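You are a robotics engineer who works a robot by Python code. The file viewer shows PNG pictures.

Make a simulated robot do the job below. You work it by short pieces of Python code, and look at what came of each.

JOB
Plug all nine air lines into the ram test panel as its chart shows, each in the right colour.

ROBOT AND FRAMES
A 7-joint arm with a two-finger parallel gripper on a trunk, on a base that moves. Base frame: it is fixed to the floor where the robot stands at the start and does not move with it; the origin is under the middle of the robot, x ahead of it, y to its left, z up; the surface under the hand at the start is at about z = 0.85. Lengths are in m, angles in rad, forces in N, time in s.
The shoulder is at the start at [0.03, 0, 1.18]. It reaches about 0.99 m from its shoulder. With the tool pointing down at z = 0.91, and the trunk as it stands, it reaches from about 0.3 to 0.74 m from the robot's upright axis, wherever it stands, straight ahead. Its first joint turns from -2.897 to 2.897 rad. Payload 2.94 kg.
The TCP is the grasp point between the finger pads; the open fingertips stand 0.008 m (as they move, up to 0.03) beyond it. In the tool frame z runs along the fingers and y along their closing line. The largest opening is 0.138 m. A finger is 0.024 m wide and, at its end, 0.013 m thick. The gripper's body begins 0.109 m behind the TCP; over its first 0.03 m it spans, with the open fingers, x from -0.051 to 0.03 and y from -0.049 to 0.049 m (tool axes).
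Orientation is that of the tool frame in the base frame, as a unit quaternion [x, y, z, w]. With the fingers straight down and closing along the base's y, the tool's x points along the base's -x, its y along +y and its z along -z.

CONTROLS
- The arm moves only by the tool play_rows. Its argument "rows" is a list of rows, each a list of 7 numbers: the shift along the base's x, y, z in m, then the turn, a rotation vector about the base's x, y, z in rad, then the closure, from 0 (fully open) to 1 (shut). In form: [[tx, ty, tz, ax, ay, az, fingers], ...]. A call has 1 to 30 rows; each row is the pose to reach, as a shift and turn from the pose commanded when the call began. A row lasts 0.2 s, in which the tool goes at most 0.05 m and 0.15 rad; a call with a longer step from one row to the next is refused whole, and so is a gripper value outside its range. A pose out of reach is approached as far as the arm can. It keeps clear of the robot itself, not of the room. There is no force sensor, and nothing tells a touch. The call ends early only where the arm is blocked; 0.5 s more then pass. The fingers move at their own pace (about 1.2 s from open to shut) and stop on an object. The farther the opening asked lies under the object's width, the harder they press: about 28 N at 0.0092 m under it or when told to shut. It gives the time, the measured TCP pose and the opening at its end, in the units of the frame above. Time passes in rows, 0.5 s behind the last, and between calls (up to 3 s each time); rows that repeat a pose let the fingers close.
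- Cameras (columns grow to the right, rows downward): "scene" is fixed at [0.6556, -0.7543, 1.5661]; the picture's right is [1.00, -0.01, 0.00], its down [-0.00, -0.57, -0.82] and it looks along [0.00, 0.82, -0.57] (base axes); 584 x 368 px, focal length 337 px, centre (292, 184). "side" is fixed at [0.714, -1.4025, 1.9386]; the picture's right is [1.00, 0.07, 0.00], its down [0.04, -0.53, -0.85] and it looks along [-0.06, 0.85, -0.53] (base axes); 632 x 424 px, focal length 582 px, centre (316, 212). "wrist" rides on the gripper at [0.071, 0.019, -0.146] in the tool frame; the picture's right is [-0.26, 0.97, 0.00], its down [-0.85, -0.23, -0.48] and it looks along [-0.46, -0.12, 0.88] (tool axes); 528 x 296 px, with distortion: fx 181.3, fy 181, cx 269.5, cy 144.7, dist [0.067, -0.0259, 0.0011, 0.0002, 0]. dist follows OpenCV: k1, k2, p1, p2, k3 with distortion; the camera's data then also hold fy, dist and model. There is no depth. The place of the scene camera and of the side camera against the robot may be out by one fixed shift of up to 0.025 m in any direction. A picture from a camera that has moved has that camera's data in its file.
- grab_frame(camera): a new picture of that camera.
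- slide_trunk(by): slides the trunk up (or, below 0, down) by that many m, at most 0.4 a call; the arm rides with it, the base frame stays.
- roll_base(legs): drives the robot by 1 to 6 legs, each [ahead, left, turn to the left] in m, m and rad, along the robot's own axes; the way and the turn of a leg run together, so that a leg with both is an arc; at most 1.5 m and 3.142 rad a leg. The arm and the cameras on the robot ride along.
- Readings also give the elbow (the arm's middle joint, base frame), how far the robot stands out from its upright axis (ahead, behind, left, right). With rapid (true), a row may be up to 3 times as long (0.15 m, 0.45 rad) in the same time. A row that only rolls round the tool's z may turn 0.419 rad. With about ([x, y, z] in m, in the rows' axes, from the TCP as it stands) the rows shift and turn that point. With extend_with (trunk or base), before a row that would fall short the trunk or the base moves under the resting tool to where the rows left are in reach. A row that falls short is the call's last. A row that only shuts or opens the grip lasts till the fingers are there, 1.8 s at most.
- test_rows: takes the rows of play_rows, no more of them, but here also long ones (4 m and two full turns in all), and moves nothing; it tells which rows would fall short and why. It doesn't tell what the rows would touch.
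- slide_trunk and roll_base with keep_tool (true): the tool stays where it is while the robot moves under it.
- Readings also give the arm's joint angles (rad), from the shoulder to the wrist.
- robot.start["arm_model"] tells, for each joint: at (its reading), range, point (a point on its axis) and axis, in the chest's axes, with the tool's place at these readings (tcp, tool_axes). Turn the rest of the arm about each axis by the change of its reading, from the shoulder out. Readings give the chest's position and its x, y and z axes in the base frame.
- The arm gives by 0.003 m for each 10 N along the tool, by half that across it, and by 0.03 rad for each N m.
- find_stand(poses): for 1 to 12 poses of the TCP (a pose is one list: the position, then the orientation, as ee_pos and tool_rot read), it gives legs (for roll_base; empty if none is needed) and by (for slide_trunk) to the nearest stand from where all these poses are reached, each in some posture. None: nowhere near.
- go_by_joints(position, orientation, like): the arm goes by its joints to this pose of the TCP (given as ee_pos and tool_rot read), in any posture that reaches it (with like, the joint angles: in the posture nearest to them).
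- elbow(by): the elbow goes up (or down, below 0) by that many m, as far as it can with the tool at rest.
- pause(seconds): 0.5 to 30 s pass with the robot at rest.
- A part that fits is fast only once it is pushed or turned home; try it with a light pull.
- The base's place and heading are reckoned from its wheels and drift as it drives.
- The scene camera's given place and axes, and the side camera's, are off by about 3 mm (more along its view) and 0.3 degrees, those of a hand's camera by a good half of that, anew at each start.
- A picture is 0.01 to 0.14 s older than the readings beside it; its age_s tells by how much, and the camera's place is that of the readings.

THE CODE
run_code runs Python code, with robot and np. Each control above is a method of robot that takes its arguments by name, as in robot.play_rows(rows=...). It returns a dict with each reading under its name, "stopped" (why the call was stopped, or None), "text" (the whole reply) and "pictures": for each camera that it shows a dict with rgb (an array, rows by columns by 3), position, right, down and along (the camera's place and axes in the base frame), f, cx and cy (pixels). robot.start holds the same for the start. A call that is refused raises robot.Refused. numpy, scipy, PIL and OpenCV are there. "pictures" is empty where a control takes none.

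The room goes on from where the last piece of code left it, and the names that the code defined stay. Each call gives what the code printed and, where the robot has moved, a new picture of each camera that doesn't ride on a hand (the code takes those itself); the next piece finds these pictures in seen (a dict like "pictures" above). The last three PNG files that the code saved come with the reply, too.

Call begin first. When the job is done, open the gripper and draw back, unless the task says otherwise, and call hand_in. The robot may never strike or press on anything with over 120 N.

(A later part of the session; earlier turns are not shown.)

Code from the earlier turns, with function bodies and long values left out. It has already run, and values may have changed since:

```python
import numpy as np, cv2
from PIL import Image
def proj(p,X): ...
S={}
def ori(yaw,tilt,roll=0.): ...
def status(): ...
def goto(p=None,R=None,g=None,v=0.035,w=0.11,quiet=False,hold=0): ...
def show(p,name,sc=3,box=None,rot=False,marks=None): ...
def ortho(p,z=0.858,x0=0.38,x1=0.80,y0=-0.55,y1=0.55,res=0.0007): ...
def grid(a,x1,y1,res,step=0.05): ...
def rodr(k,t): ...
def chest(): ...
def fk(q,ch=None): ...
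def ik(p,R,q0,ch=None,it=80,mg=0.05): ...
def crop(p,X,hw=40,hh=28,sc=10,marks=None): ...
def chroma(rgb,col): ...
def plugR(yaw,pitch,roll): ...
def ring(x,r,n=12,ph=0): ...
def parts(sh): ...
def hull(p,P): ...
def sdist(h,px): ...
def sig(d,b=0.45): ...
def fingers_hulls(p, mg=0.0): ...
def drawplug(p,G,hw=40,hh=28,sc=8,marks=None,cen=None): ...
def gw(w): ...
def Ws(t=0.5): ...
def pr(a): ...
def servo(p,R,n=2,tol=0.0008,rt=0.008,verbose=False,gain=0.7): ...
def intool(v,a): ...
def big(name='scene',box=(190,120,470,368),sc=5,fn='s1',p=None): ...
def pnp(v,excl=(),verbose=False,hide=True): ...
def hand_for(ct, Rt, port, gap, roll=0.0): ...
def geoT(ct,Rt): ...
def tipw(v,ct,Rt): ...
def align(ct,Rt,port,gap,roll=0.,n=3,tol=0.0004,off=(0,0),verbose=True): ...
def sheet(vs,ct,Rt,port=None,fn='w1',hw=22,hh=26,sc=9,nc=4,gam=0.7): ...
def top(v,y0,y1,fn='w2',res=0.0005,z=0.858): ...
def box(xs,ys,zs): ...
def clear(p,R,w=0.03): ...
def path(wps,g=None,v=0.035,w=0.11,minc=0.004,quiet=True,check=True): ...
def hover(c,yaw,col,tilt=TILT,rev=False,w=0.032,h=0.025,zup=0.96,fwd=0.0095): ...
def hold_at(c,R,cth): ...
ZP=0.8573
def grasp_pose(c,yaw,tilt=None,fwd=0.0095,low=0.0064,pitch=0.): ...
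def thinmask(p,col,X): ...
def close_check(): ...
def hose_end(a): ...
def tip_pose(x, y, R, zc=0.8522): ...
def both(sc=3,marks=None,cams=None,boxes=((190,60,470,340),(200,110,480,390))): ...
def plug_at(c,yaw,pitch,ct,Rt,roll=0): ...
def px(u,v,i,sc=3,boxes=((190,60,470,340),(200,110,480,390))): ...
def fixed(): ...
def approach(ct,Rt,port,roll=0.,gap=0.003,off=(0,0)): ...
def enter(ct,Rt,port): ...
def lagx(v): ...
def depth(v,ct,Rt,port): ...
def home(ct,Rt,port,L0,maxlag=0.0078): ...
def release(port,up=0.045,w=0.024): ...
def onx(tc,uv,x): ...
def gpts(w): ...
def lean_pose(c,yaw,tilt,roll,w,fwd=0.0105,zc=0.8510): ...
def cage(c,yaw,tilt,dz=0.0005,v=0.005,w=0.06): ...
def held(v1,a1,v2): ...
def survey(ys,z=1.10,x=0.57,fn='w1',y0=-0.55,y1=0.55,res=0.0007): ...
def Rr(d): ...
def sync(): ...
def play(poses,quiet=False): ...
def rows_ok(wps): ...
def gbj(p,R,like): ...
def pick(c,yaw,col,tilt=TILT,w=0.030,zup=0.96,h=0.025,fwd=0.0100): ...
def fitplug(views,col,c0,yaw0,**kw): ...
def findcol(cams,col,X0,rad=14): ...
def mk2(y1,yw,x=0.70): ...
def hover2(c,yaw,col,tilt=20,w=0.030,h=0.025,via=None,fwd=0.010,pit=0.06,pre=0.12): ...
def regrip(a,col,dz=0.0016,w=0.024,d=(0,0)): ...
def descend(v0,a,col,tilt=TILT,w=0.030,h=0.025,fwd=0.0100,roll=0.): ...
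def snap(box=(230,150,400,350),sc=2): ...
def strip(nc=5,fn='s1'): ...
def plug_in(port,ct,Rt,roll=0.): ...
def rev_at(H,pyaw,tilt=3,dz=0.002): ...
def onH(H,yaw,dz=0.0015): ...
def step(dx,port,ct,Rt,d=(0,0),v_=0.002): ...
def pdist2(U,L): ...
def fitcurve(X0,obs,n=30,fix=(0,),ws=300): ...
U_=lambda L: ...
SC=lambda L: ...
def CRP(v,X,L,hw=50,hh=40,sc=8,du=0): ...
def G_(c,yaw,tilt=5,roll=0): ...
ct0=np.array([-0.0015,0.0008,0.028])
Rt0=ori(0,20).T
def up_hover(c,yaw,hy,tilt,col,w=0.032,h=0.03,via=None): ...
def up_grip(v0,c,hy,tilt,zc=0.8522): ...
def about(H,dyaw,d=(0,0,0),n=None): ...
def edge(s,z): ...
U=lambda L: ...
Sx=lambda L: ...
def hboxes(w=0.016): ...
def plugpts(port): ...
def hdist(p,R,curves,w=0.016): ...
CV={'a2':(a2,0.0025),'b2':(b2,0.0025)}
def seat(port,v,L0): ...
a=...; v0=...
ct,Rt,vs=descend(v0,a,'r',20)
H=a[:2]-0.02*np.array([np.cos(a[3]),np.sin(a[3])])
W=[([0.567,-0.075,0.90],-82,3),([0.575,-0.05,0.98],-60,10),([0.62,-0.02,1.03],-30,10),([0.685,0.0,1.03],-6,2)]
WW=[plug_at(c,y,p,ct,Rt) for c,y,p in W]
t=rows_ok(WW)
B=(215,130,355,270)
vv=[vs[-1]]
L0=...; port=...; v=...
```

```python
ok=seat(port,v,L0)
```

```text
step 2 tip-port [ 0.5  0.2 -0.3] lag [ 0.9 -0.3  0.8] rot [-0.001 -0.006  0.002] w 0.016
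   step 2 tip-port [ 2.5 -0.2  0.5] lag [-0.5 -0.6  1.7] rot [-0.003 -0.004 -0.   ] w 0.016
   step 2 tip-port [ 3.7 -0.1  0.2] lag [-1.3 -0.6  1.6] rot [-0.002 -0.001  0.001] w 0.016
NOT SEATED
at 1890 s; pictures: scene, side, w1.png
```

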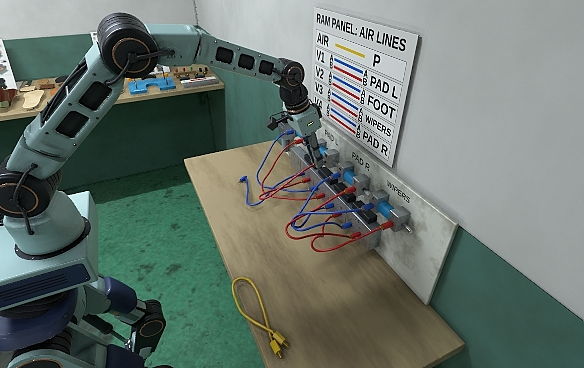

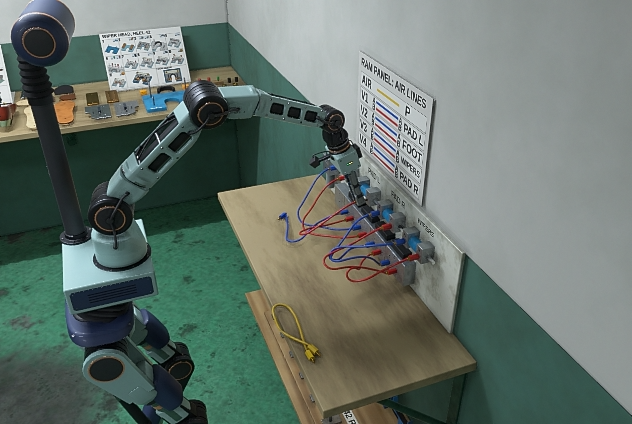

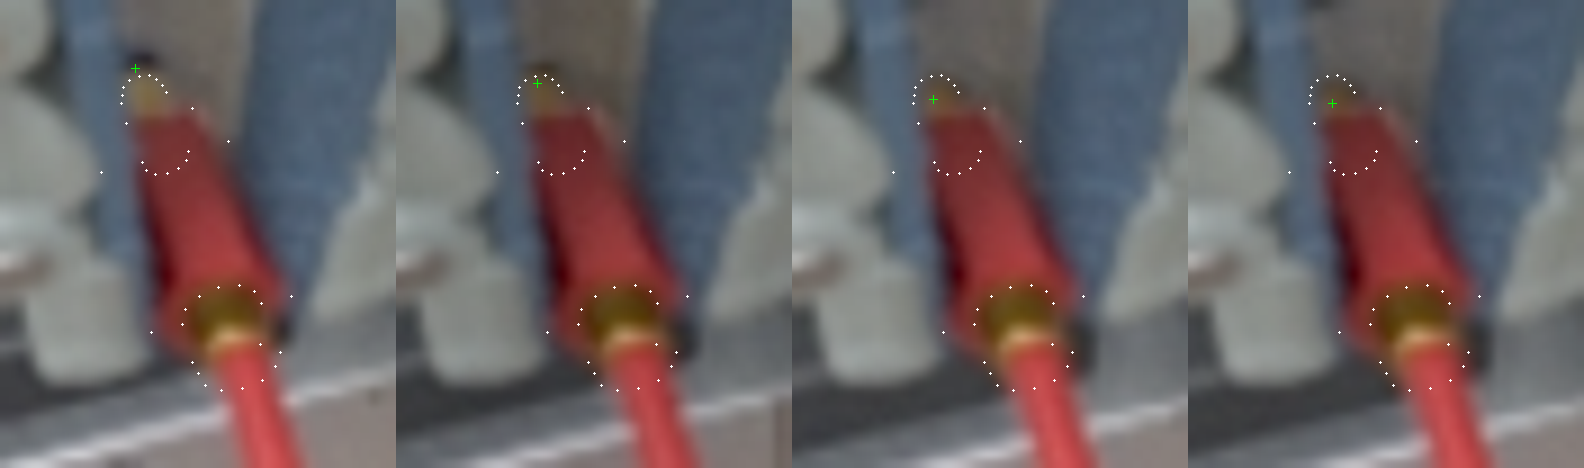

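```python
va=step(0.002,port,ct,Rt); vv=[va]
if depth(va,ct,Rt,port)>0.005:
    vs2,d1,d2=home(ct,Rt,port,L0); vv+=vs2[-3:]
sheet(vv,ct,Rt,port);
```

```text
step 2 tip-port [ 6.6 -0.  -0.2] lag [-0.3 -0.4  1.2] rot [-0.002 -0.    -0.001] w 0.016
   step 1 tip-port [ 7.6 -0.   0. ] lag [-1.8 -0.4  1.5] rot [-0.005  0.004  0.   ] w 0.016
   step 1 tip-port [ 8.2  0.  -0.5] lag [-3.6 -0.4  1.1] rot [-0.003  0.006  0.001] w 0.016
   step 2 tip-port [ 9.1 -0.  -0.4] lag [-5.  -0.4  1.4] rot [-0.003  0.011 -0.001] w 0.016
   step 1 tip-port [13.8  0.2 -1.1] lag [-2.9 -0.2  0.5] rot [-0.003  0.008  0.001] w 0.016
   step 1 tip-port [13.7  0.2 -0.9] lag [-5.3 -0.1  1. ] rot [-0.003  0.014  0.   ] w 0.016
   step 1 tip-port [13.6  0.2 -0.8] lag [-7.8 -0.2  1.3] rot [-0.004  0.019  0.002] w 0.016
   step 2 tip-port [13.4  0.1 -0.3] lag [ 2.3 -0.4  0.8] rot [-0.001 -0.006  0.001] w 0.016
depth pushed 13.6, pulled 13.4, pull lag 1.1
at 1900 s; pictures: scene, side, w1.png
```

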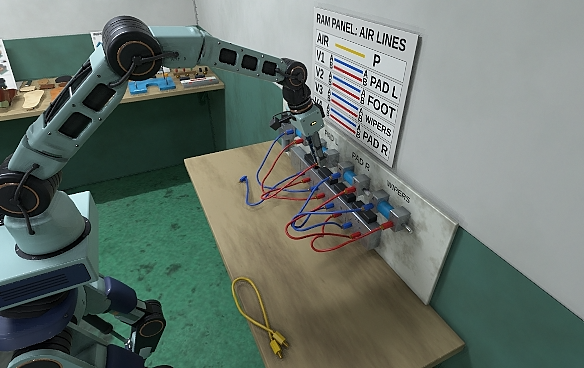

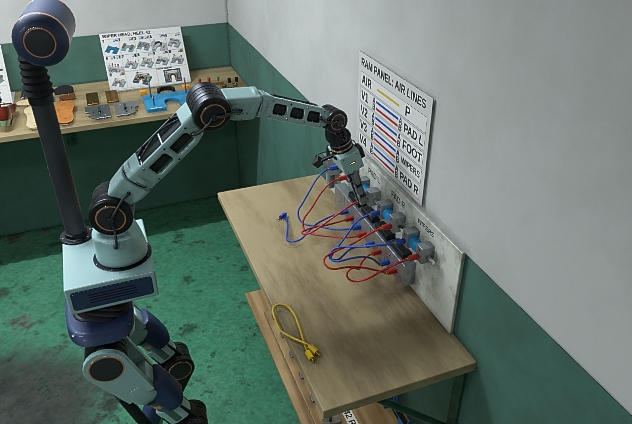

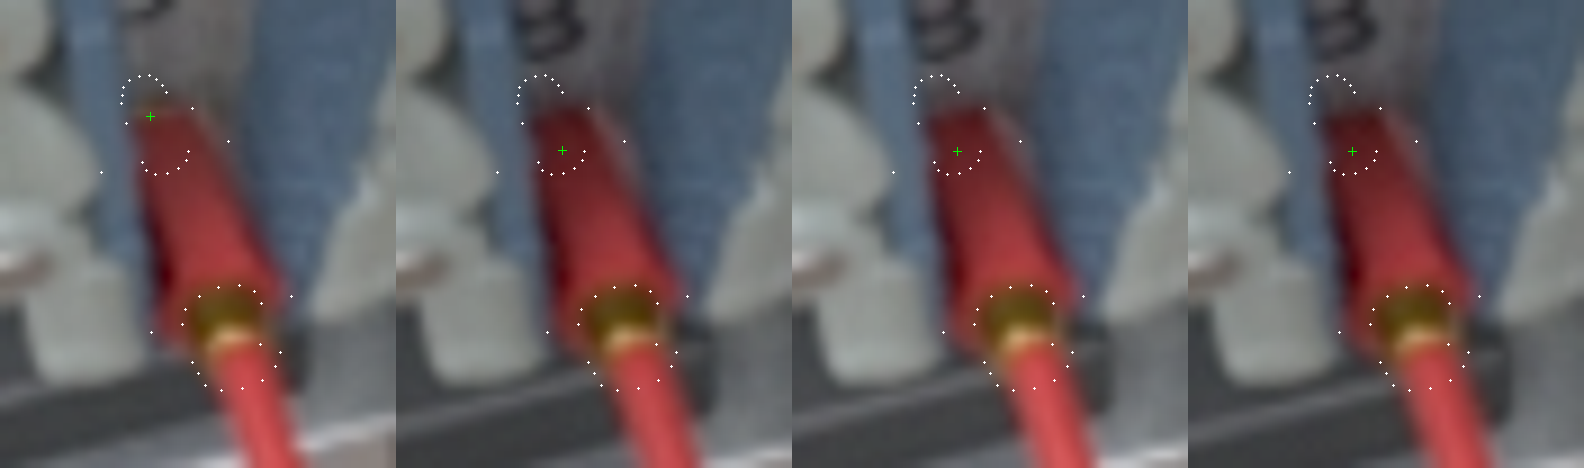

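```python
release('LB')
path([([0.66,0.01,1.13],ori(0,10)),([0.52,0.17,1.10],ori(0,3))],v=0.03); goto(g=0,quiet=True)
va=pnp(Ws(),hide=False); show(va,'w1',rot=True,sc=3); top(va,-0.1,0.4,res=0.0004)
Image.fromarray(both(4,boxes=((190,120,390,270),(230,160,430,310)))).save('s2.png')
```

```text
at 1906 s; pictures: scene, side, w1.png, w2.png, s2.png
```

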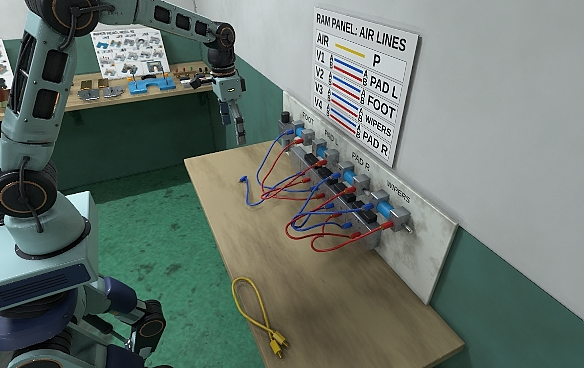

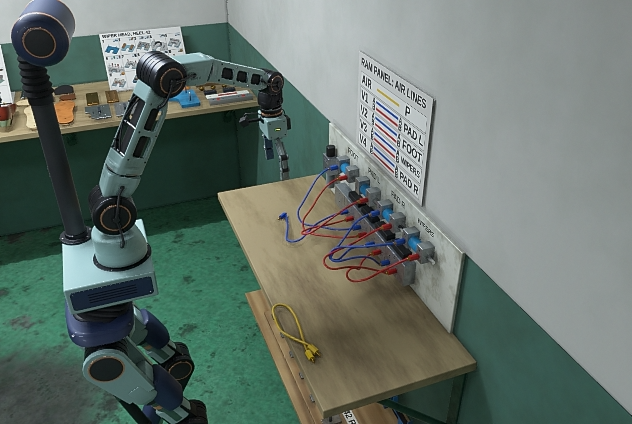

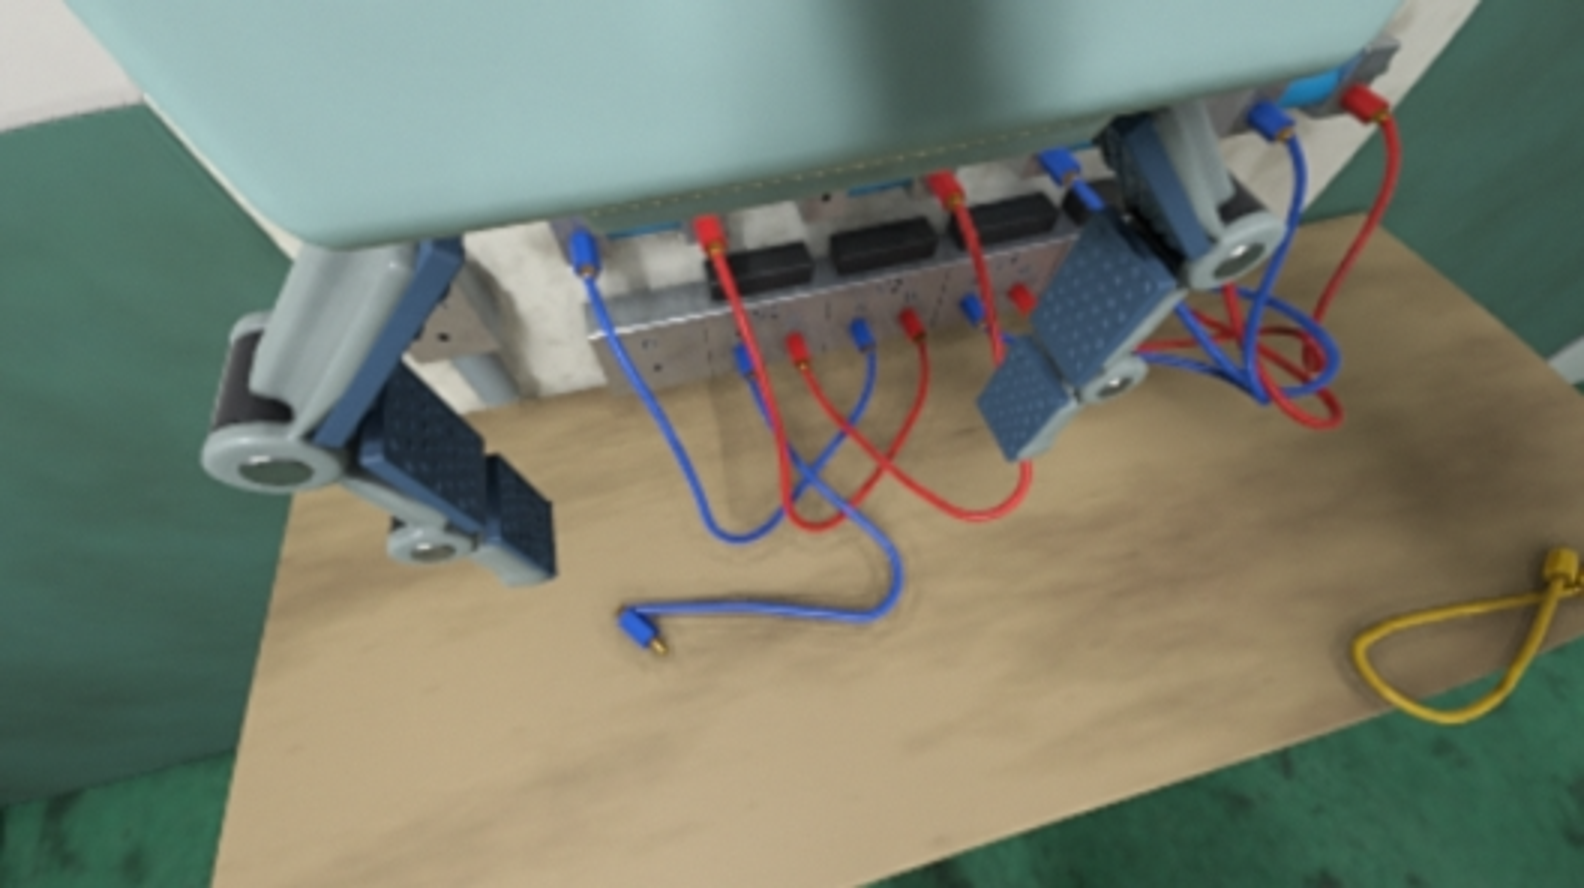

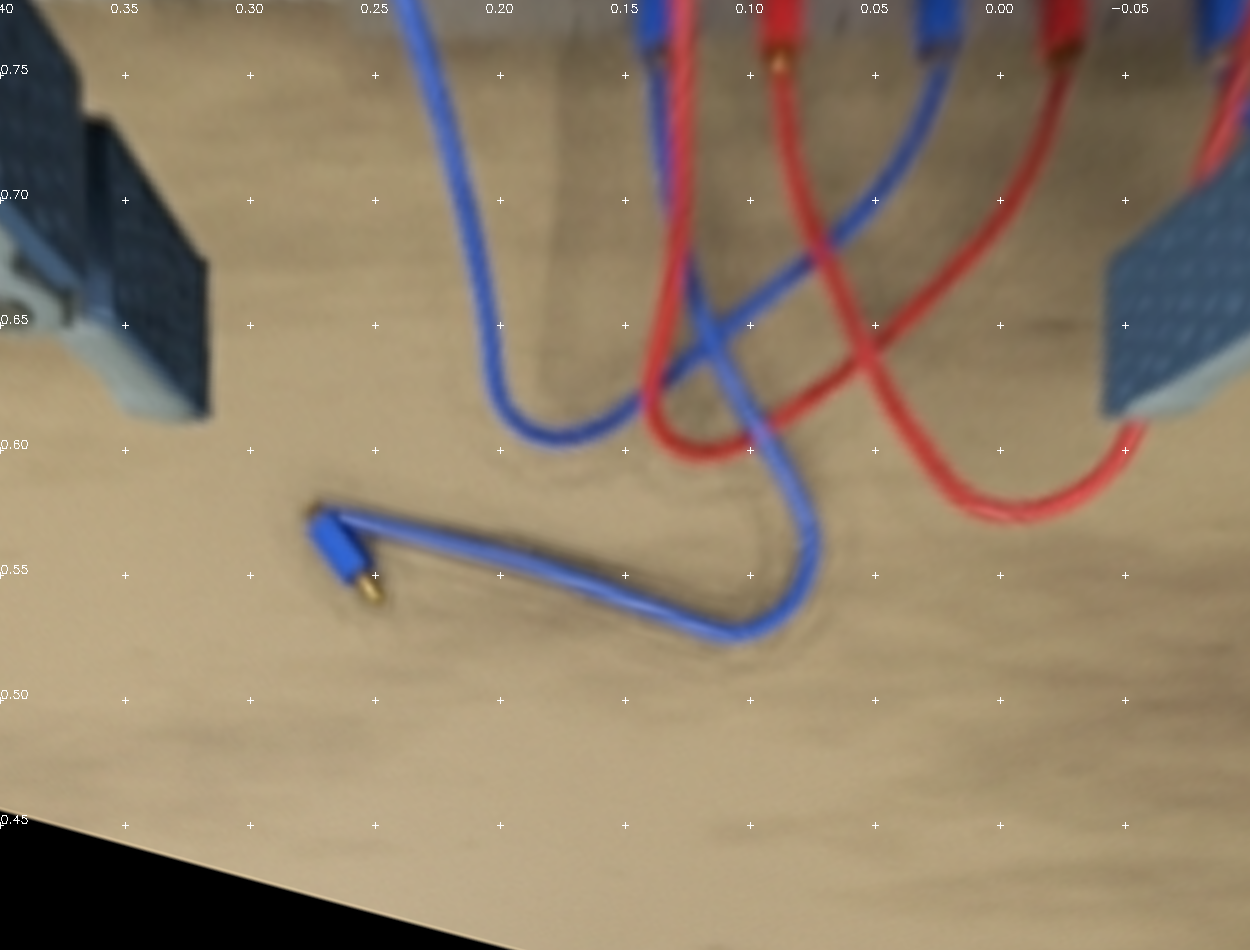

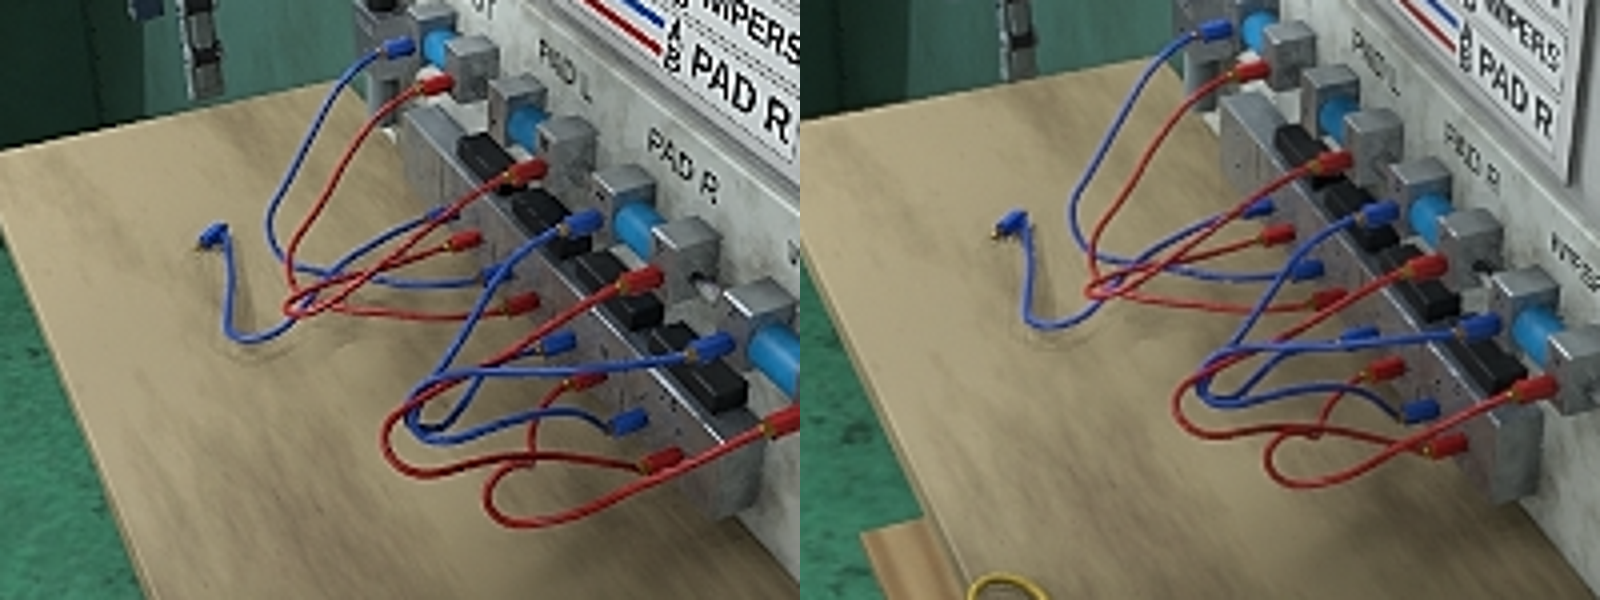

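```python
v0,a=up_hover([0.545,0.255],-146,34,3,'b',w=0.05,h=0.035,via=[([0.53,0.25,1.04],ori(30,3))])
a,e,G=fitplug([v0],'b',[0.560,0.264,ZP],-146,sd=(.01,.01,.0002,.3,.005,.02),iters=(2.5,1.5,0.8,0.5)); print(pr(a),e)
Image.fromarray(drawplug(v0,G,60,45,8)).save('w1.png')
Image.fromarray(grid(ortho(v0,0.8573,0.50,0.62,0.19,0.31,0.00015),0.62,0.31,0.00015,0.01)).save('w2.png')
```

```text
clear (0.0371, 'kn')
c=[0.5591 0.262  0.8573] ypr=[-149.   -0.    0.] 0.109 t=1910.8 p=[0.5436 0.2537 0.9182] err_mm=[-0.1 -0.4  0.4] roterr=[-0.004 -0.001  0.002] w=0.0498 q=[-0.18  0.8   0.41  1.53 -0.39  0.84  0.13]
c=[0.5591 0.262  0.8573] ypr=[-149.7   -0.     0. ] 0.10511376115963857
at 1911 s; pictures: scene, side, w1.png, w2.png
```

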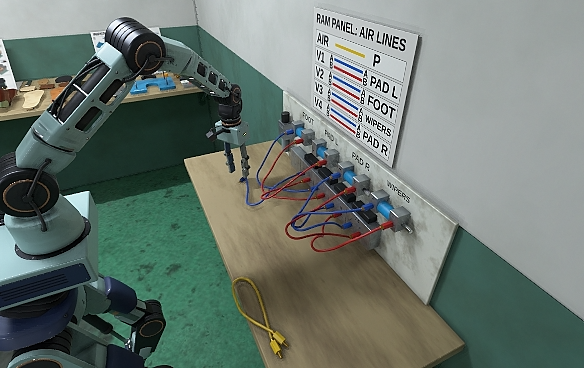

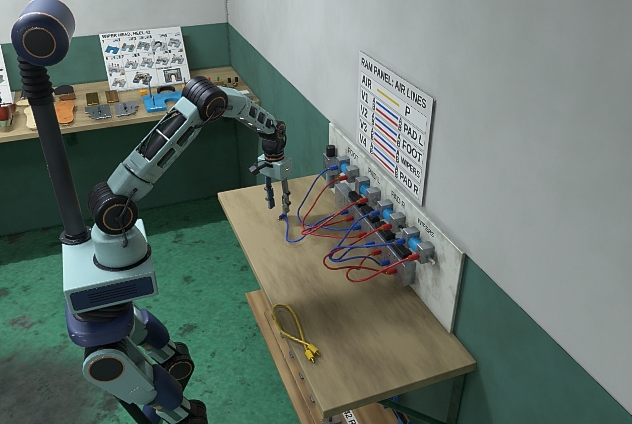

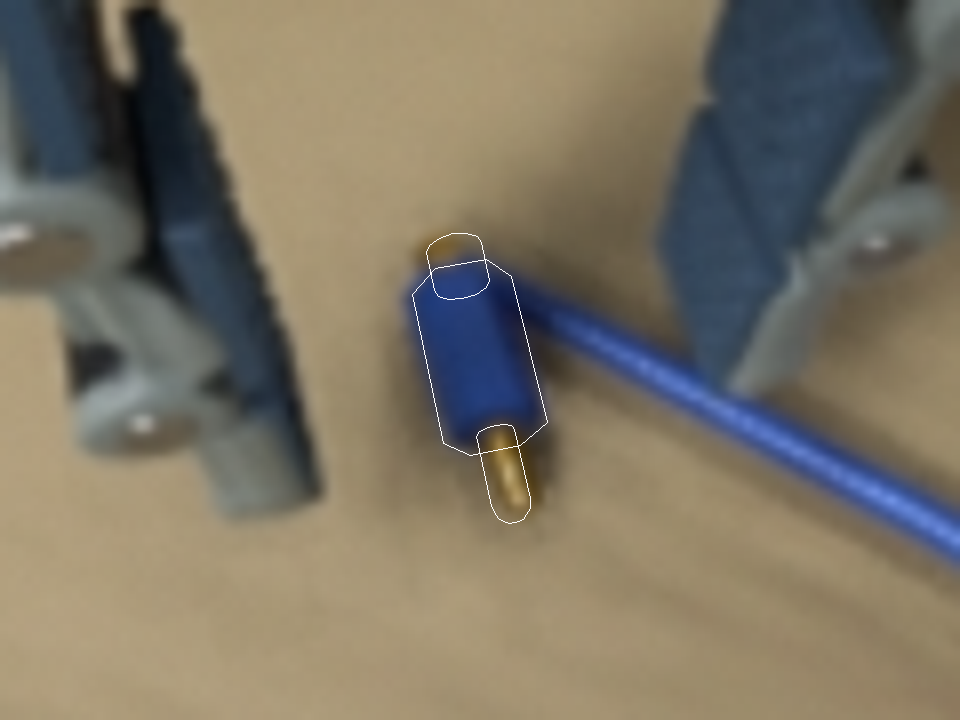

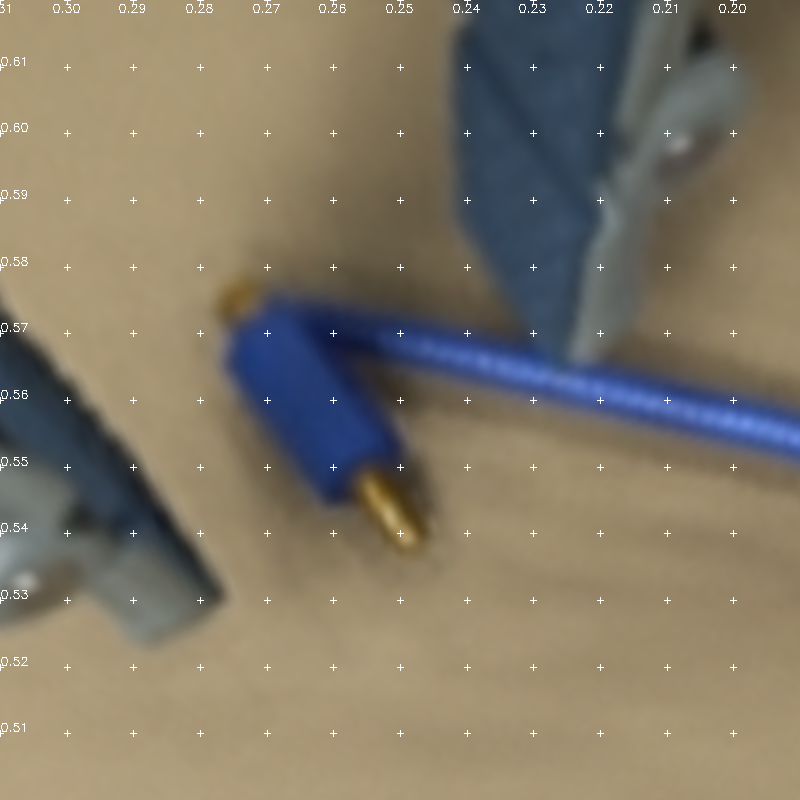

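```python
import inspect
print(ct0,Rt0)
status()
```

```text
[-0.0015  0.0008  0.028 ] [[-0.9397  0.     -0.342 ]
 [ 0.      1.      0.    ]
 [ 0.342   0.     -0.9397]]
at 1911 s; pictures: none, as the robot has not moved
```

```python
print(status())
v0=Ws(0); show(v0,'w2',rot=True,sc=3)
Image.fromarray(both(3)).save('s1.png')
a=grid(ortho(v0,0.858,0.45,0.68,0.08,0.36,0.0003),0.68,0.36,0.0003); Image.fromarray(a).save('w1.png')
```

```text
t=1910.8 p=[0.5436 0.2537 0.9182] err_mm=[-0.1 -0.4  0.4] roterr=[-0.004 -0.001  0.002] w=0.0498 q=[-0.18  0.8   0.41  1.53 -0.39  0.84  0.13]
at 1911 s; pictures: w2.png, s1.png, w1.png
```

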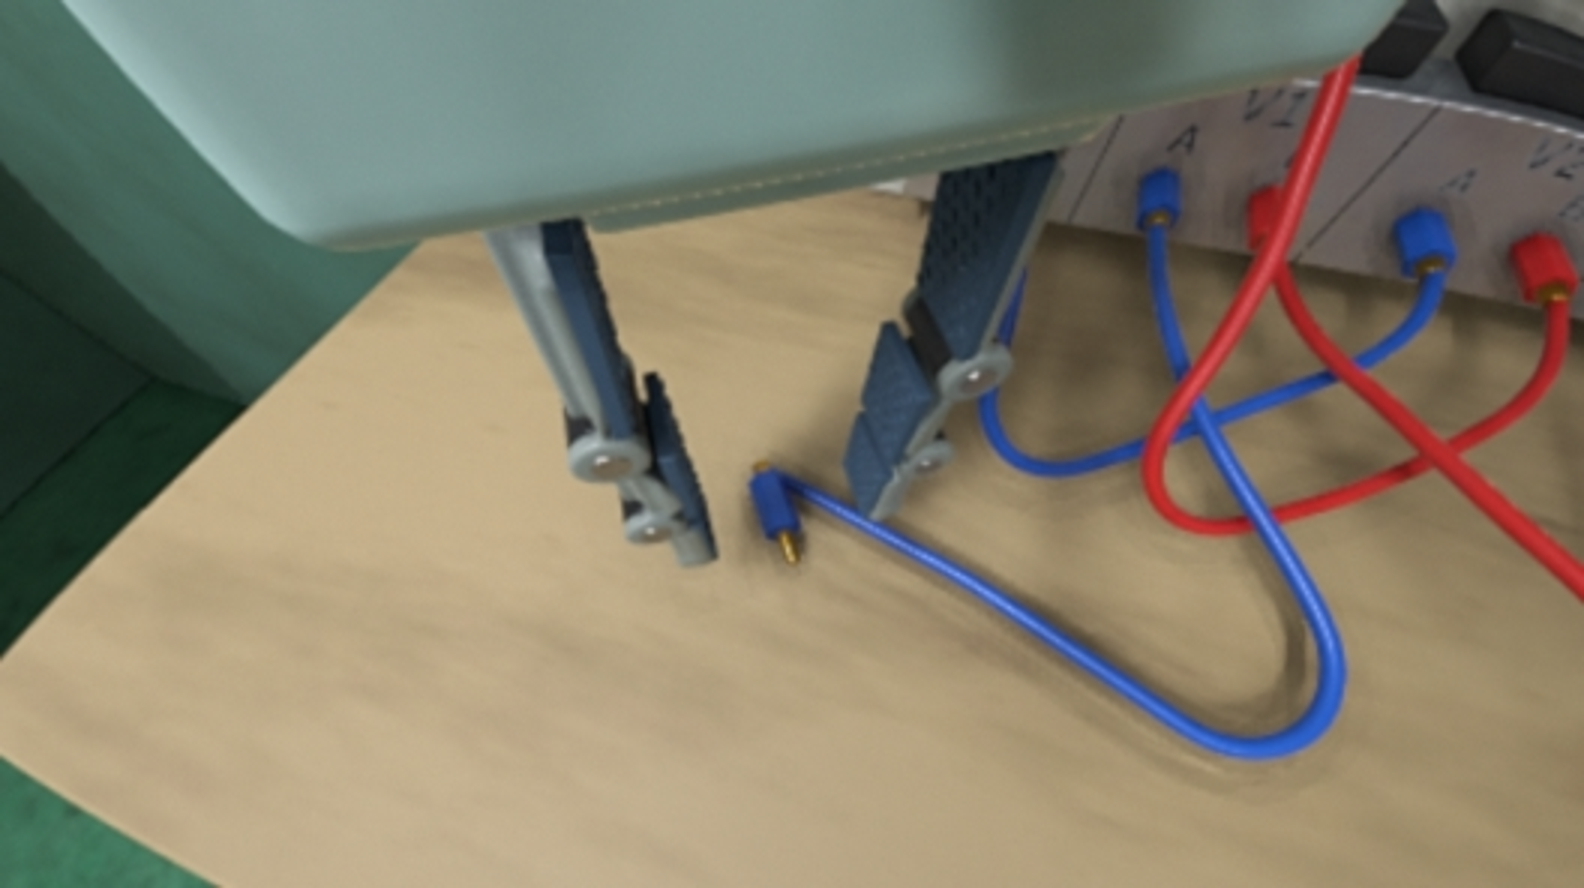

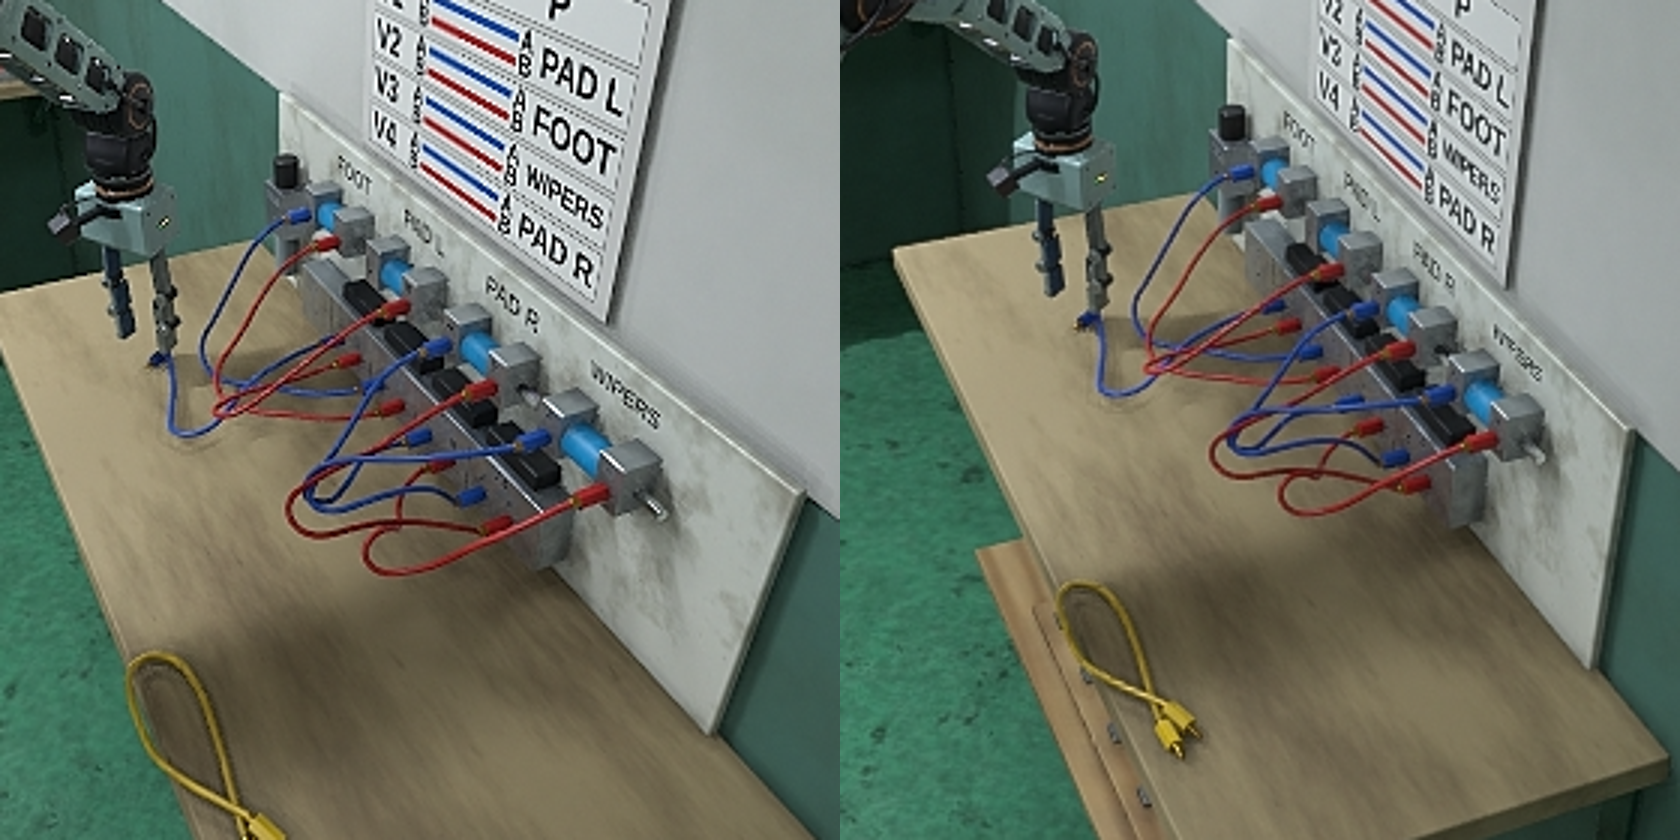

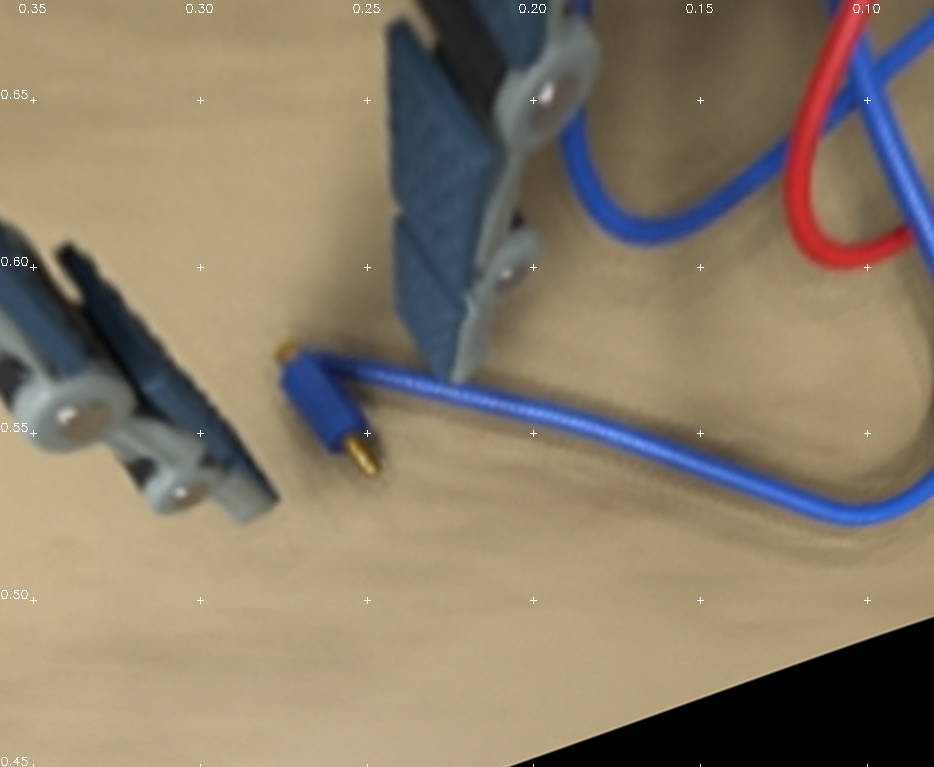

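```python
H=np.array([0.576,0.275]); ya=np.radians(-145); u=np.array([np.cos(ya),np.sin(ya)]); n=np.array([-u[1],u[0]])
c=H+0.049*u-0.008*n
R=ori(35,3); p=tip_pose(c[0],c[1],R,0.8527); print(p,clear(p,R,0.03))
goto(g=gw(0.030),quiet=True)
err=v0['tp']-S['cp']
path([(p-err+[0,0,0.02],R)],v=0.02)
v1=Ws(); 
P=np.array([[sx*.012,sy,0.03] for sx in (-1,1) for sy in (-.028,-.015,.015,.028)])@R.T+p
show(v1,'w2',rot=True,sc=6,box=(200,70,340,190),marks=proj(v1,P)); print(status())
W=[(p,R)]
cp0,cR0=S['cp'].copy(),S['cR'].copy(); S['cp']=p.copy(); W+=about(H,-120); S['cp']=cp0
print(rows_ok(W)); print([hdist(a,b,CV,0.03)[:3] for a,b in W[::2]])
```

```text
[0.53   0.2525 0.8833] (0.0376, 'kn')
t=1912.6 p=[0.5305 0.2528 0.9044] err_mm=[ 0.2 -1.2  2.2] roterr=[-0.002 -0.001  0.003] w=0.0295 q=[-0.19  0.8   0.4   1.59 -0.4   0.78  0.14]
every row is in reach
[(0.0438, 'a2', 'link'), (0.0597, 'a2', 'link'), (0.0756, 'a2', 'body'), (0.0837, 'a2', 'mod'), (0.0894, 'a2', 'mod'), (0.0878, 'a2', 'mod'), (0.0763, 'a2', 'mod')]
at 1913 s; pictures: scene, side, w2.png
```

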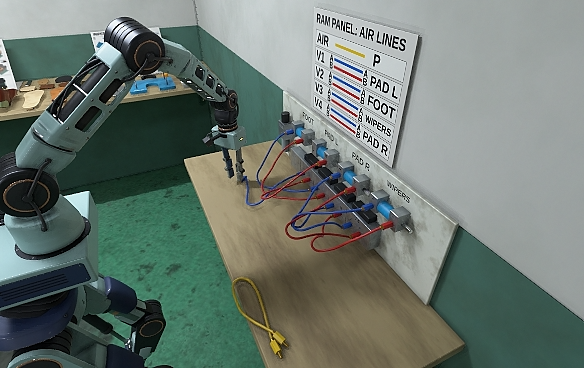

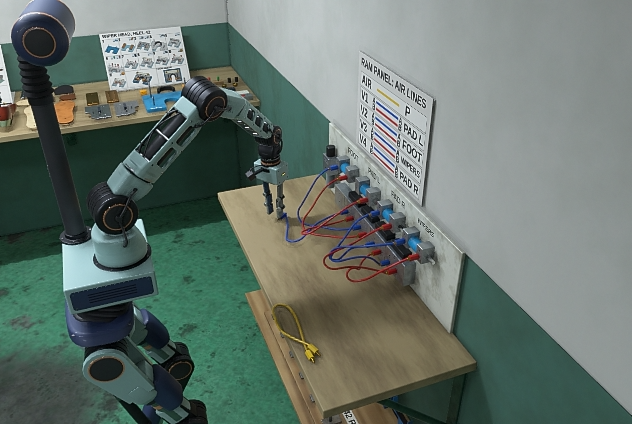

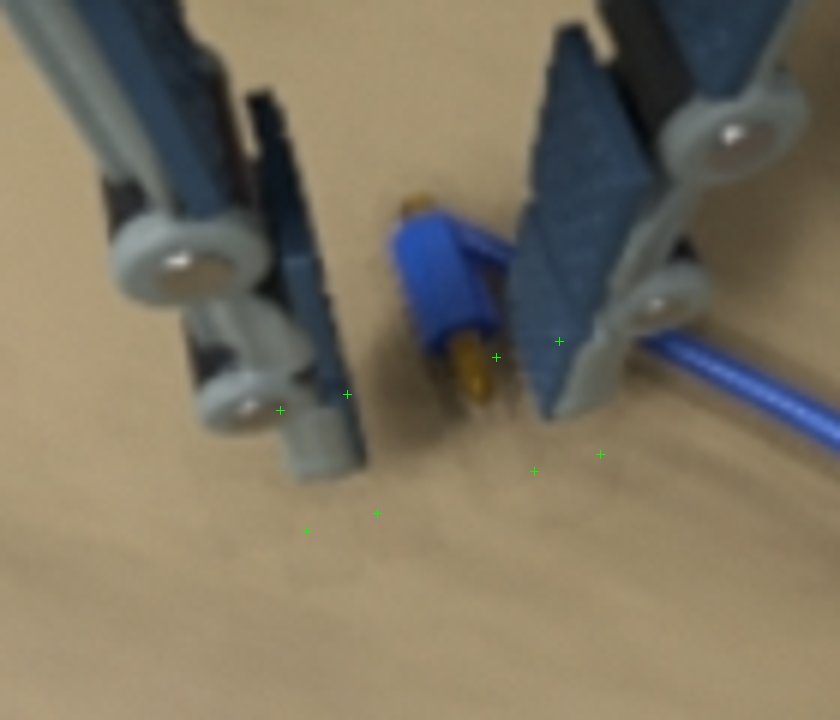

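```python
err=v1['tp']-S['cp']
path([(p-err+[0,0,0.0005],R)],v=0.012,minc=0.001)
v2=Ws(); print(v2['tp']-p,status())
fr=[show(v2,None,rot=True,sc=4,box=(190,60,350,200))]
for k in range(2):
    path(about(H,-30),v=0.015,w=0.11,minc=0.001); v=Ws(); fr.append(show(v,None,rot=True,sc=4,box=(190,60,350,200))); print(v['tp'],status())
Image.fromarray(np.hstack(fr)).save('w2.png')
a=grid(ortho(v,0.858,0.45,0.68,0.10,0.38,0.0003),0.68,0.38,0.0003); Image.fromarray(a).save('w1.png')
```

```text
[-0.0004  0.0007  0.0003] t=1914.0 p=[0.5302 0.253  0.8834] err_mm=[ 0.3 -1.1  1.9] roterr=[-0.002 -0.001  0.   ] w=0.0295 q=[-0.2   0.83  0.39  1.59 -0.42  0.75  0.15]
[0.5257 0.2801 0.8833] t=1916.1 p=[0.5262 0.2795 0.8825] err_mm=[ 0.5 -0.5  1. ] roterr=[0.001 0.002 0.008] w=0.0295 q=[-0.36  0.83  0.24  1.54 -0.29  0.75  0.64]
[0.535  0.3038 0.8828] t=1918.1 p=[0.5341 0.3044 0.8833] err_mm=[-0.9 -0.   1.8] roterr=[-0.002  0.006  0.009] w=0.0295 q=[-0.48  0.88  0.12  1.42 -0.19  0.83  1.12]
at 1918 s; pictures: scene, side, w2.png, w1.png
```

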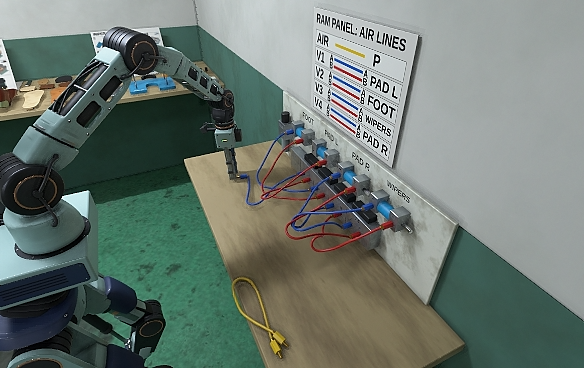

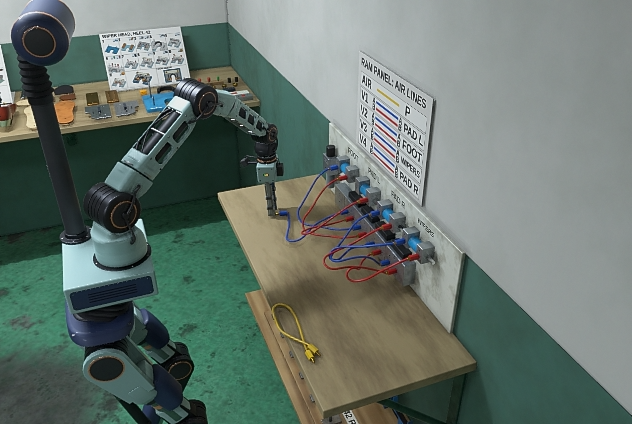

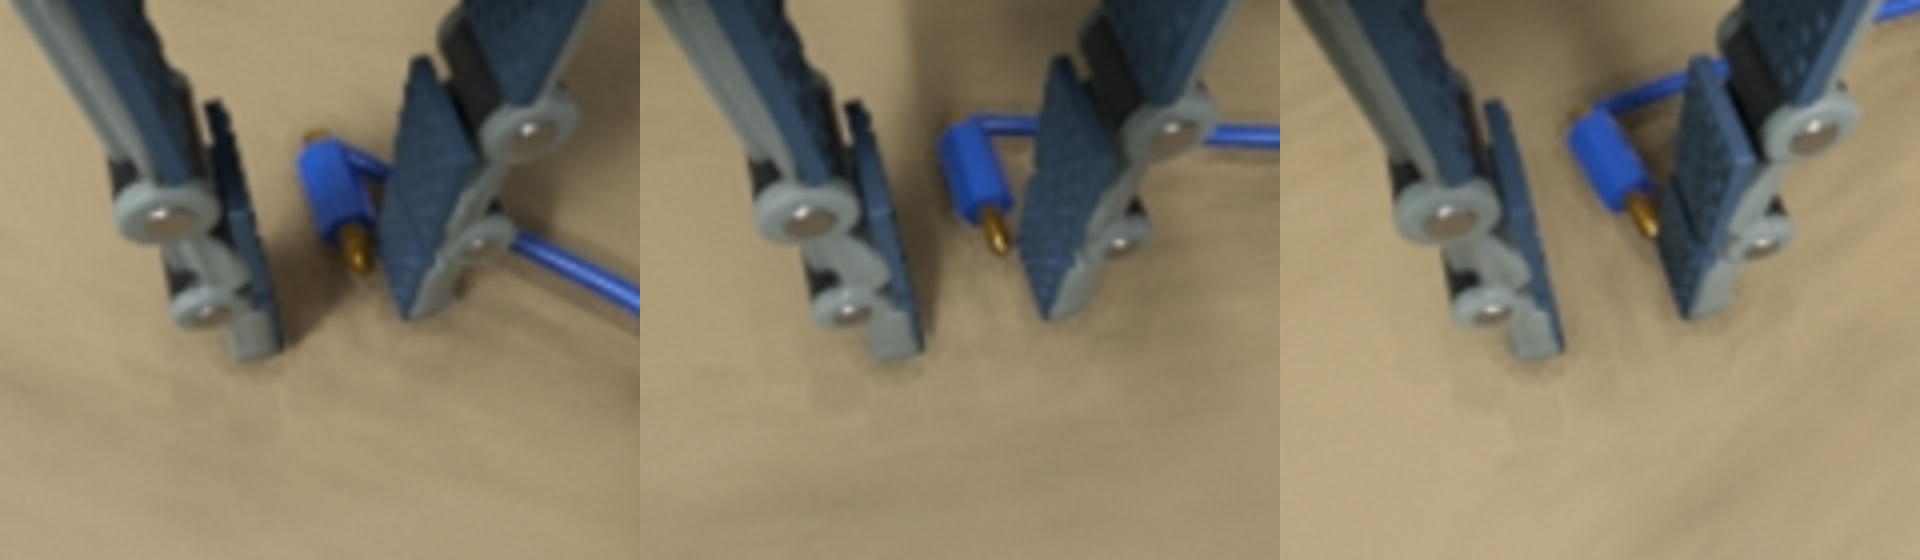

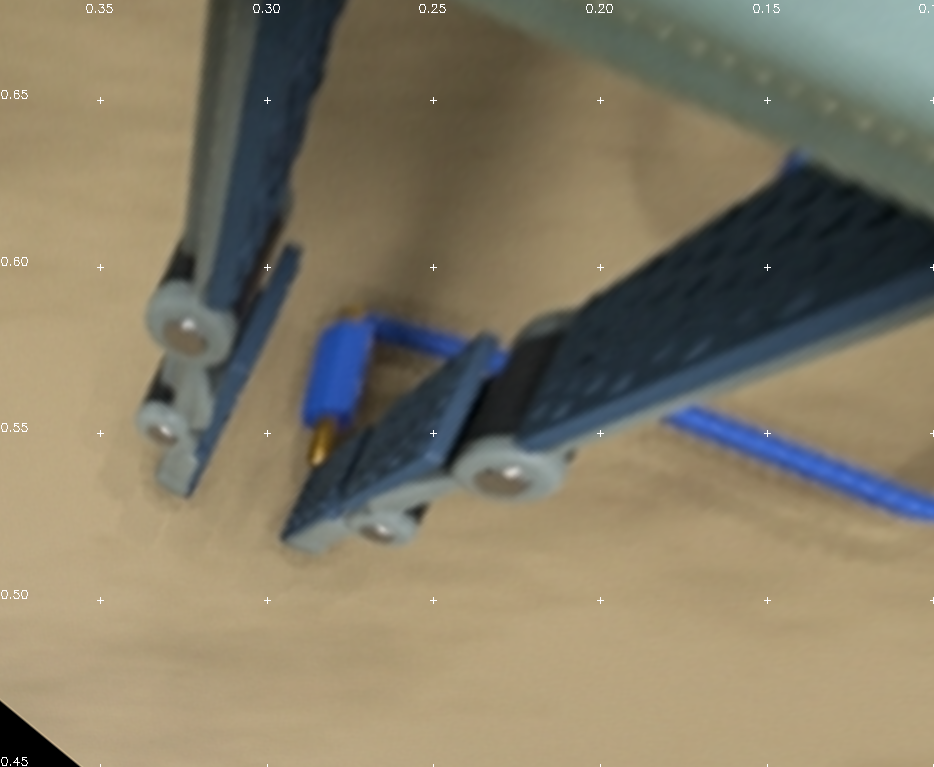

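```python
H=np.array([0.586,0.274]); ya=np.radians(166); u=np.array([np.cos(ya),np.sin(ya)]); n=np.array([-u[1],u[0]])
c=H+0.036*u-0.005*n
R=ori(-14,3); p=tip_pose(c[0],c[1],R,0.8527); err=v['tp']-S['cp']; print(p,err)
path([(p-err+[0,0,0.0003],R)],v=0.012,minc=0.001)
v=Ws(); fr=[show(v,None,rot=True,sc=4,box=(190,60,350,200))]
for k in range(2):
    path(about(H,-36),v=0.015,w=0.11,minc=0.001); v=Ws(); fr.append(show(v,None,rot=True,sc=4,box=(190,60,350,200))); print(v['tp'],status())
Image.fromarray(np.hstack(fr)).save('w2.png')
a=grid(ortho(v,0.858,0.45,0.68,0.10,0.38,0.0003),0.68,0.38,0.0003); Image.fromarray(a).save('w1.png')
```

```text
[0.5508 0.2879 0.8833] [ 0.0001 -0.0007  0.0013]
[0.567  0.3053 0.8832] t=1921.8 p=[0.5663 0.3065 0.8831] err_mm=[ 0.3 -0.1  0.9] roterr=[0.005 0.    0.004] w=0.0295 q=[-0.53  0.96  0.02  1.26 -0.08  0.92  1.46]
[0.5894 0.3107 0.8843] t=1923.9 p=[0.5889 0.3104 0.8836] err_mm=[-0.1 -1.7  1.4] roterr=[-0.003  0.002  0.008] w=0.0295 q=[-0.59  1.06 -0.12  1.06  0.07  1.05  1.99]
at 1924 s; pictures: scene, side, w2.png, w1.png
```

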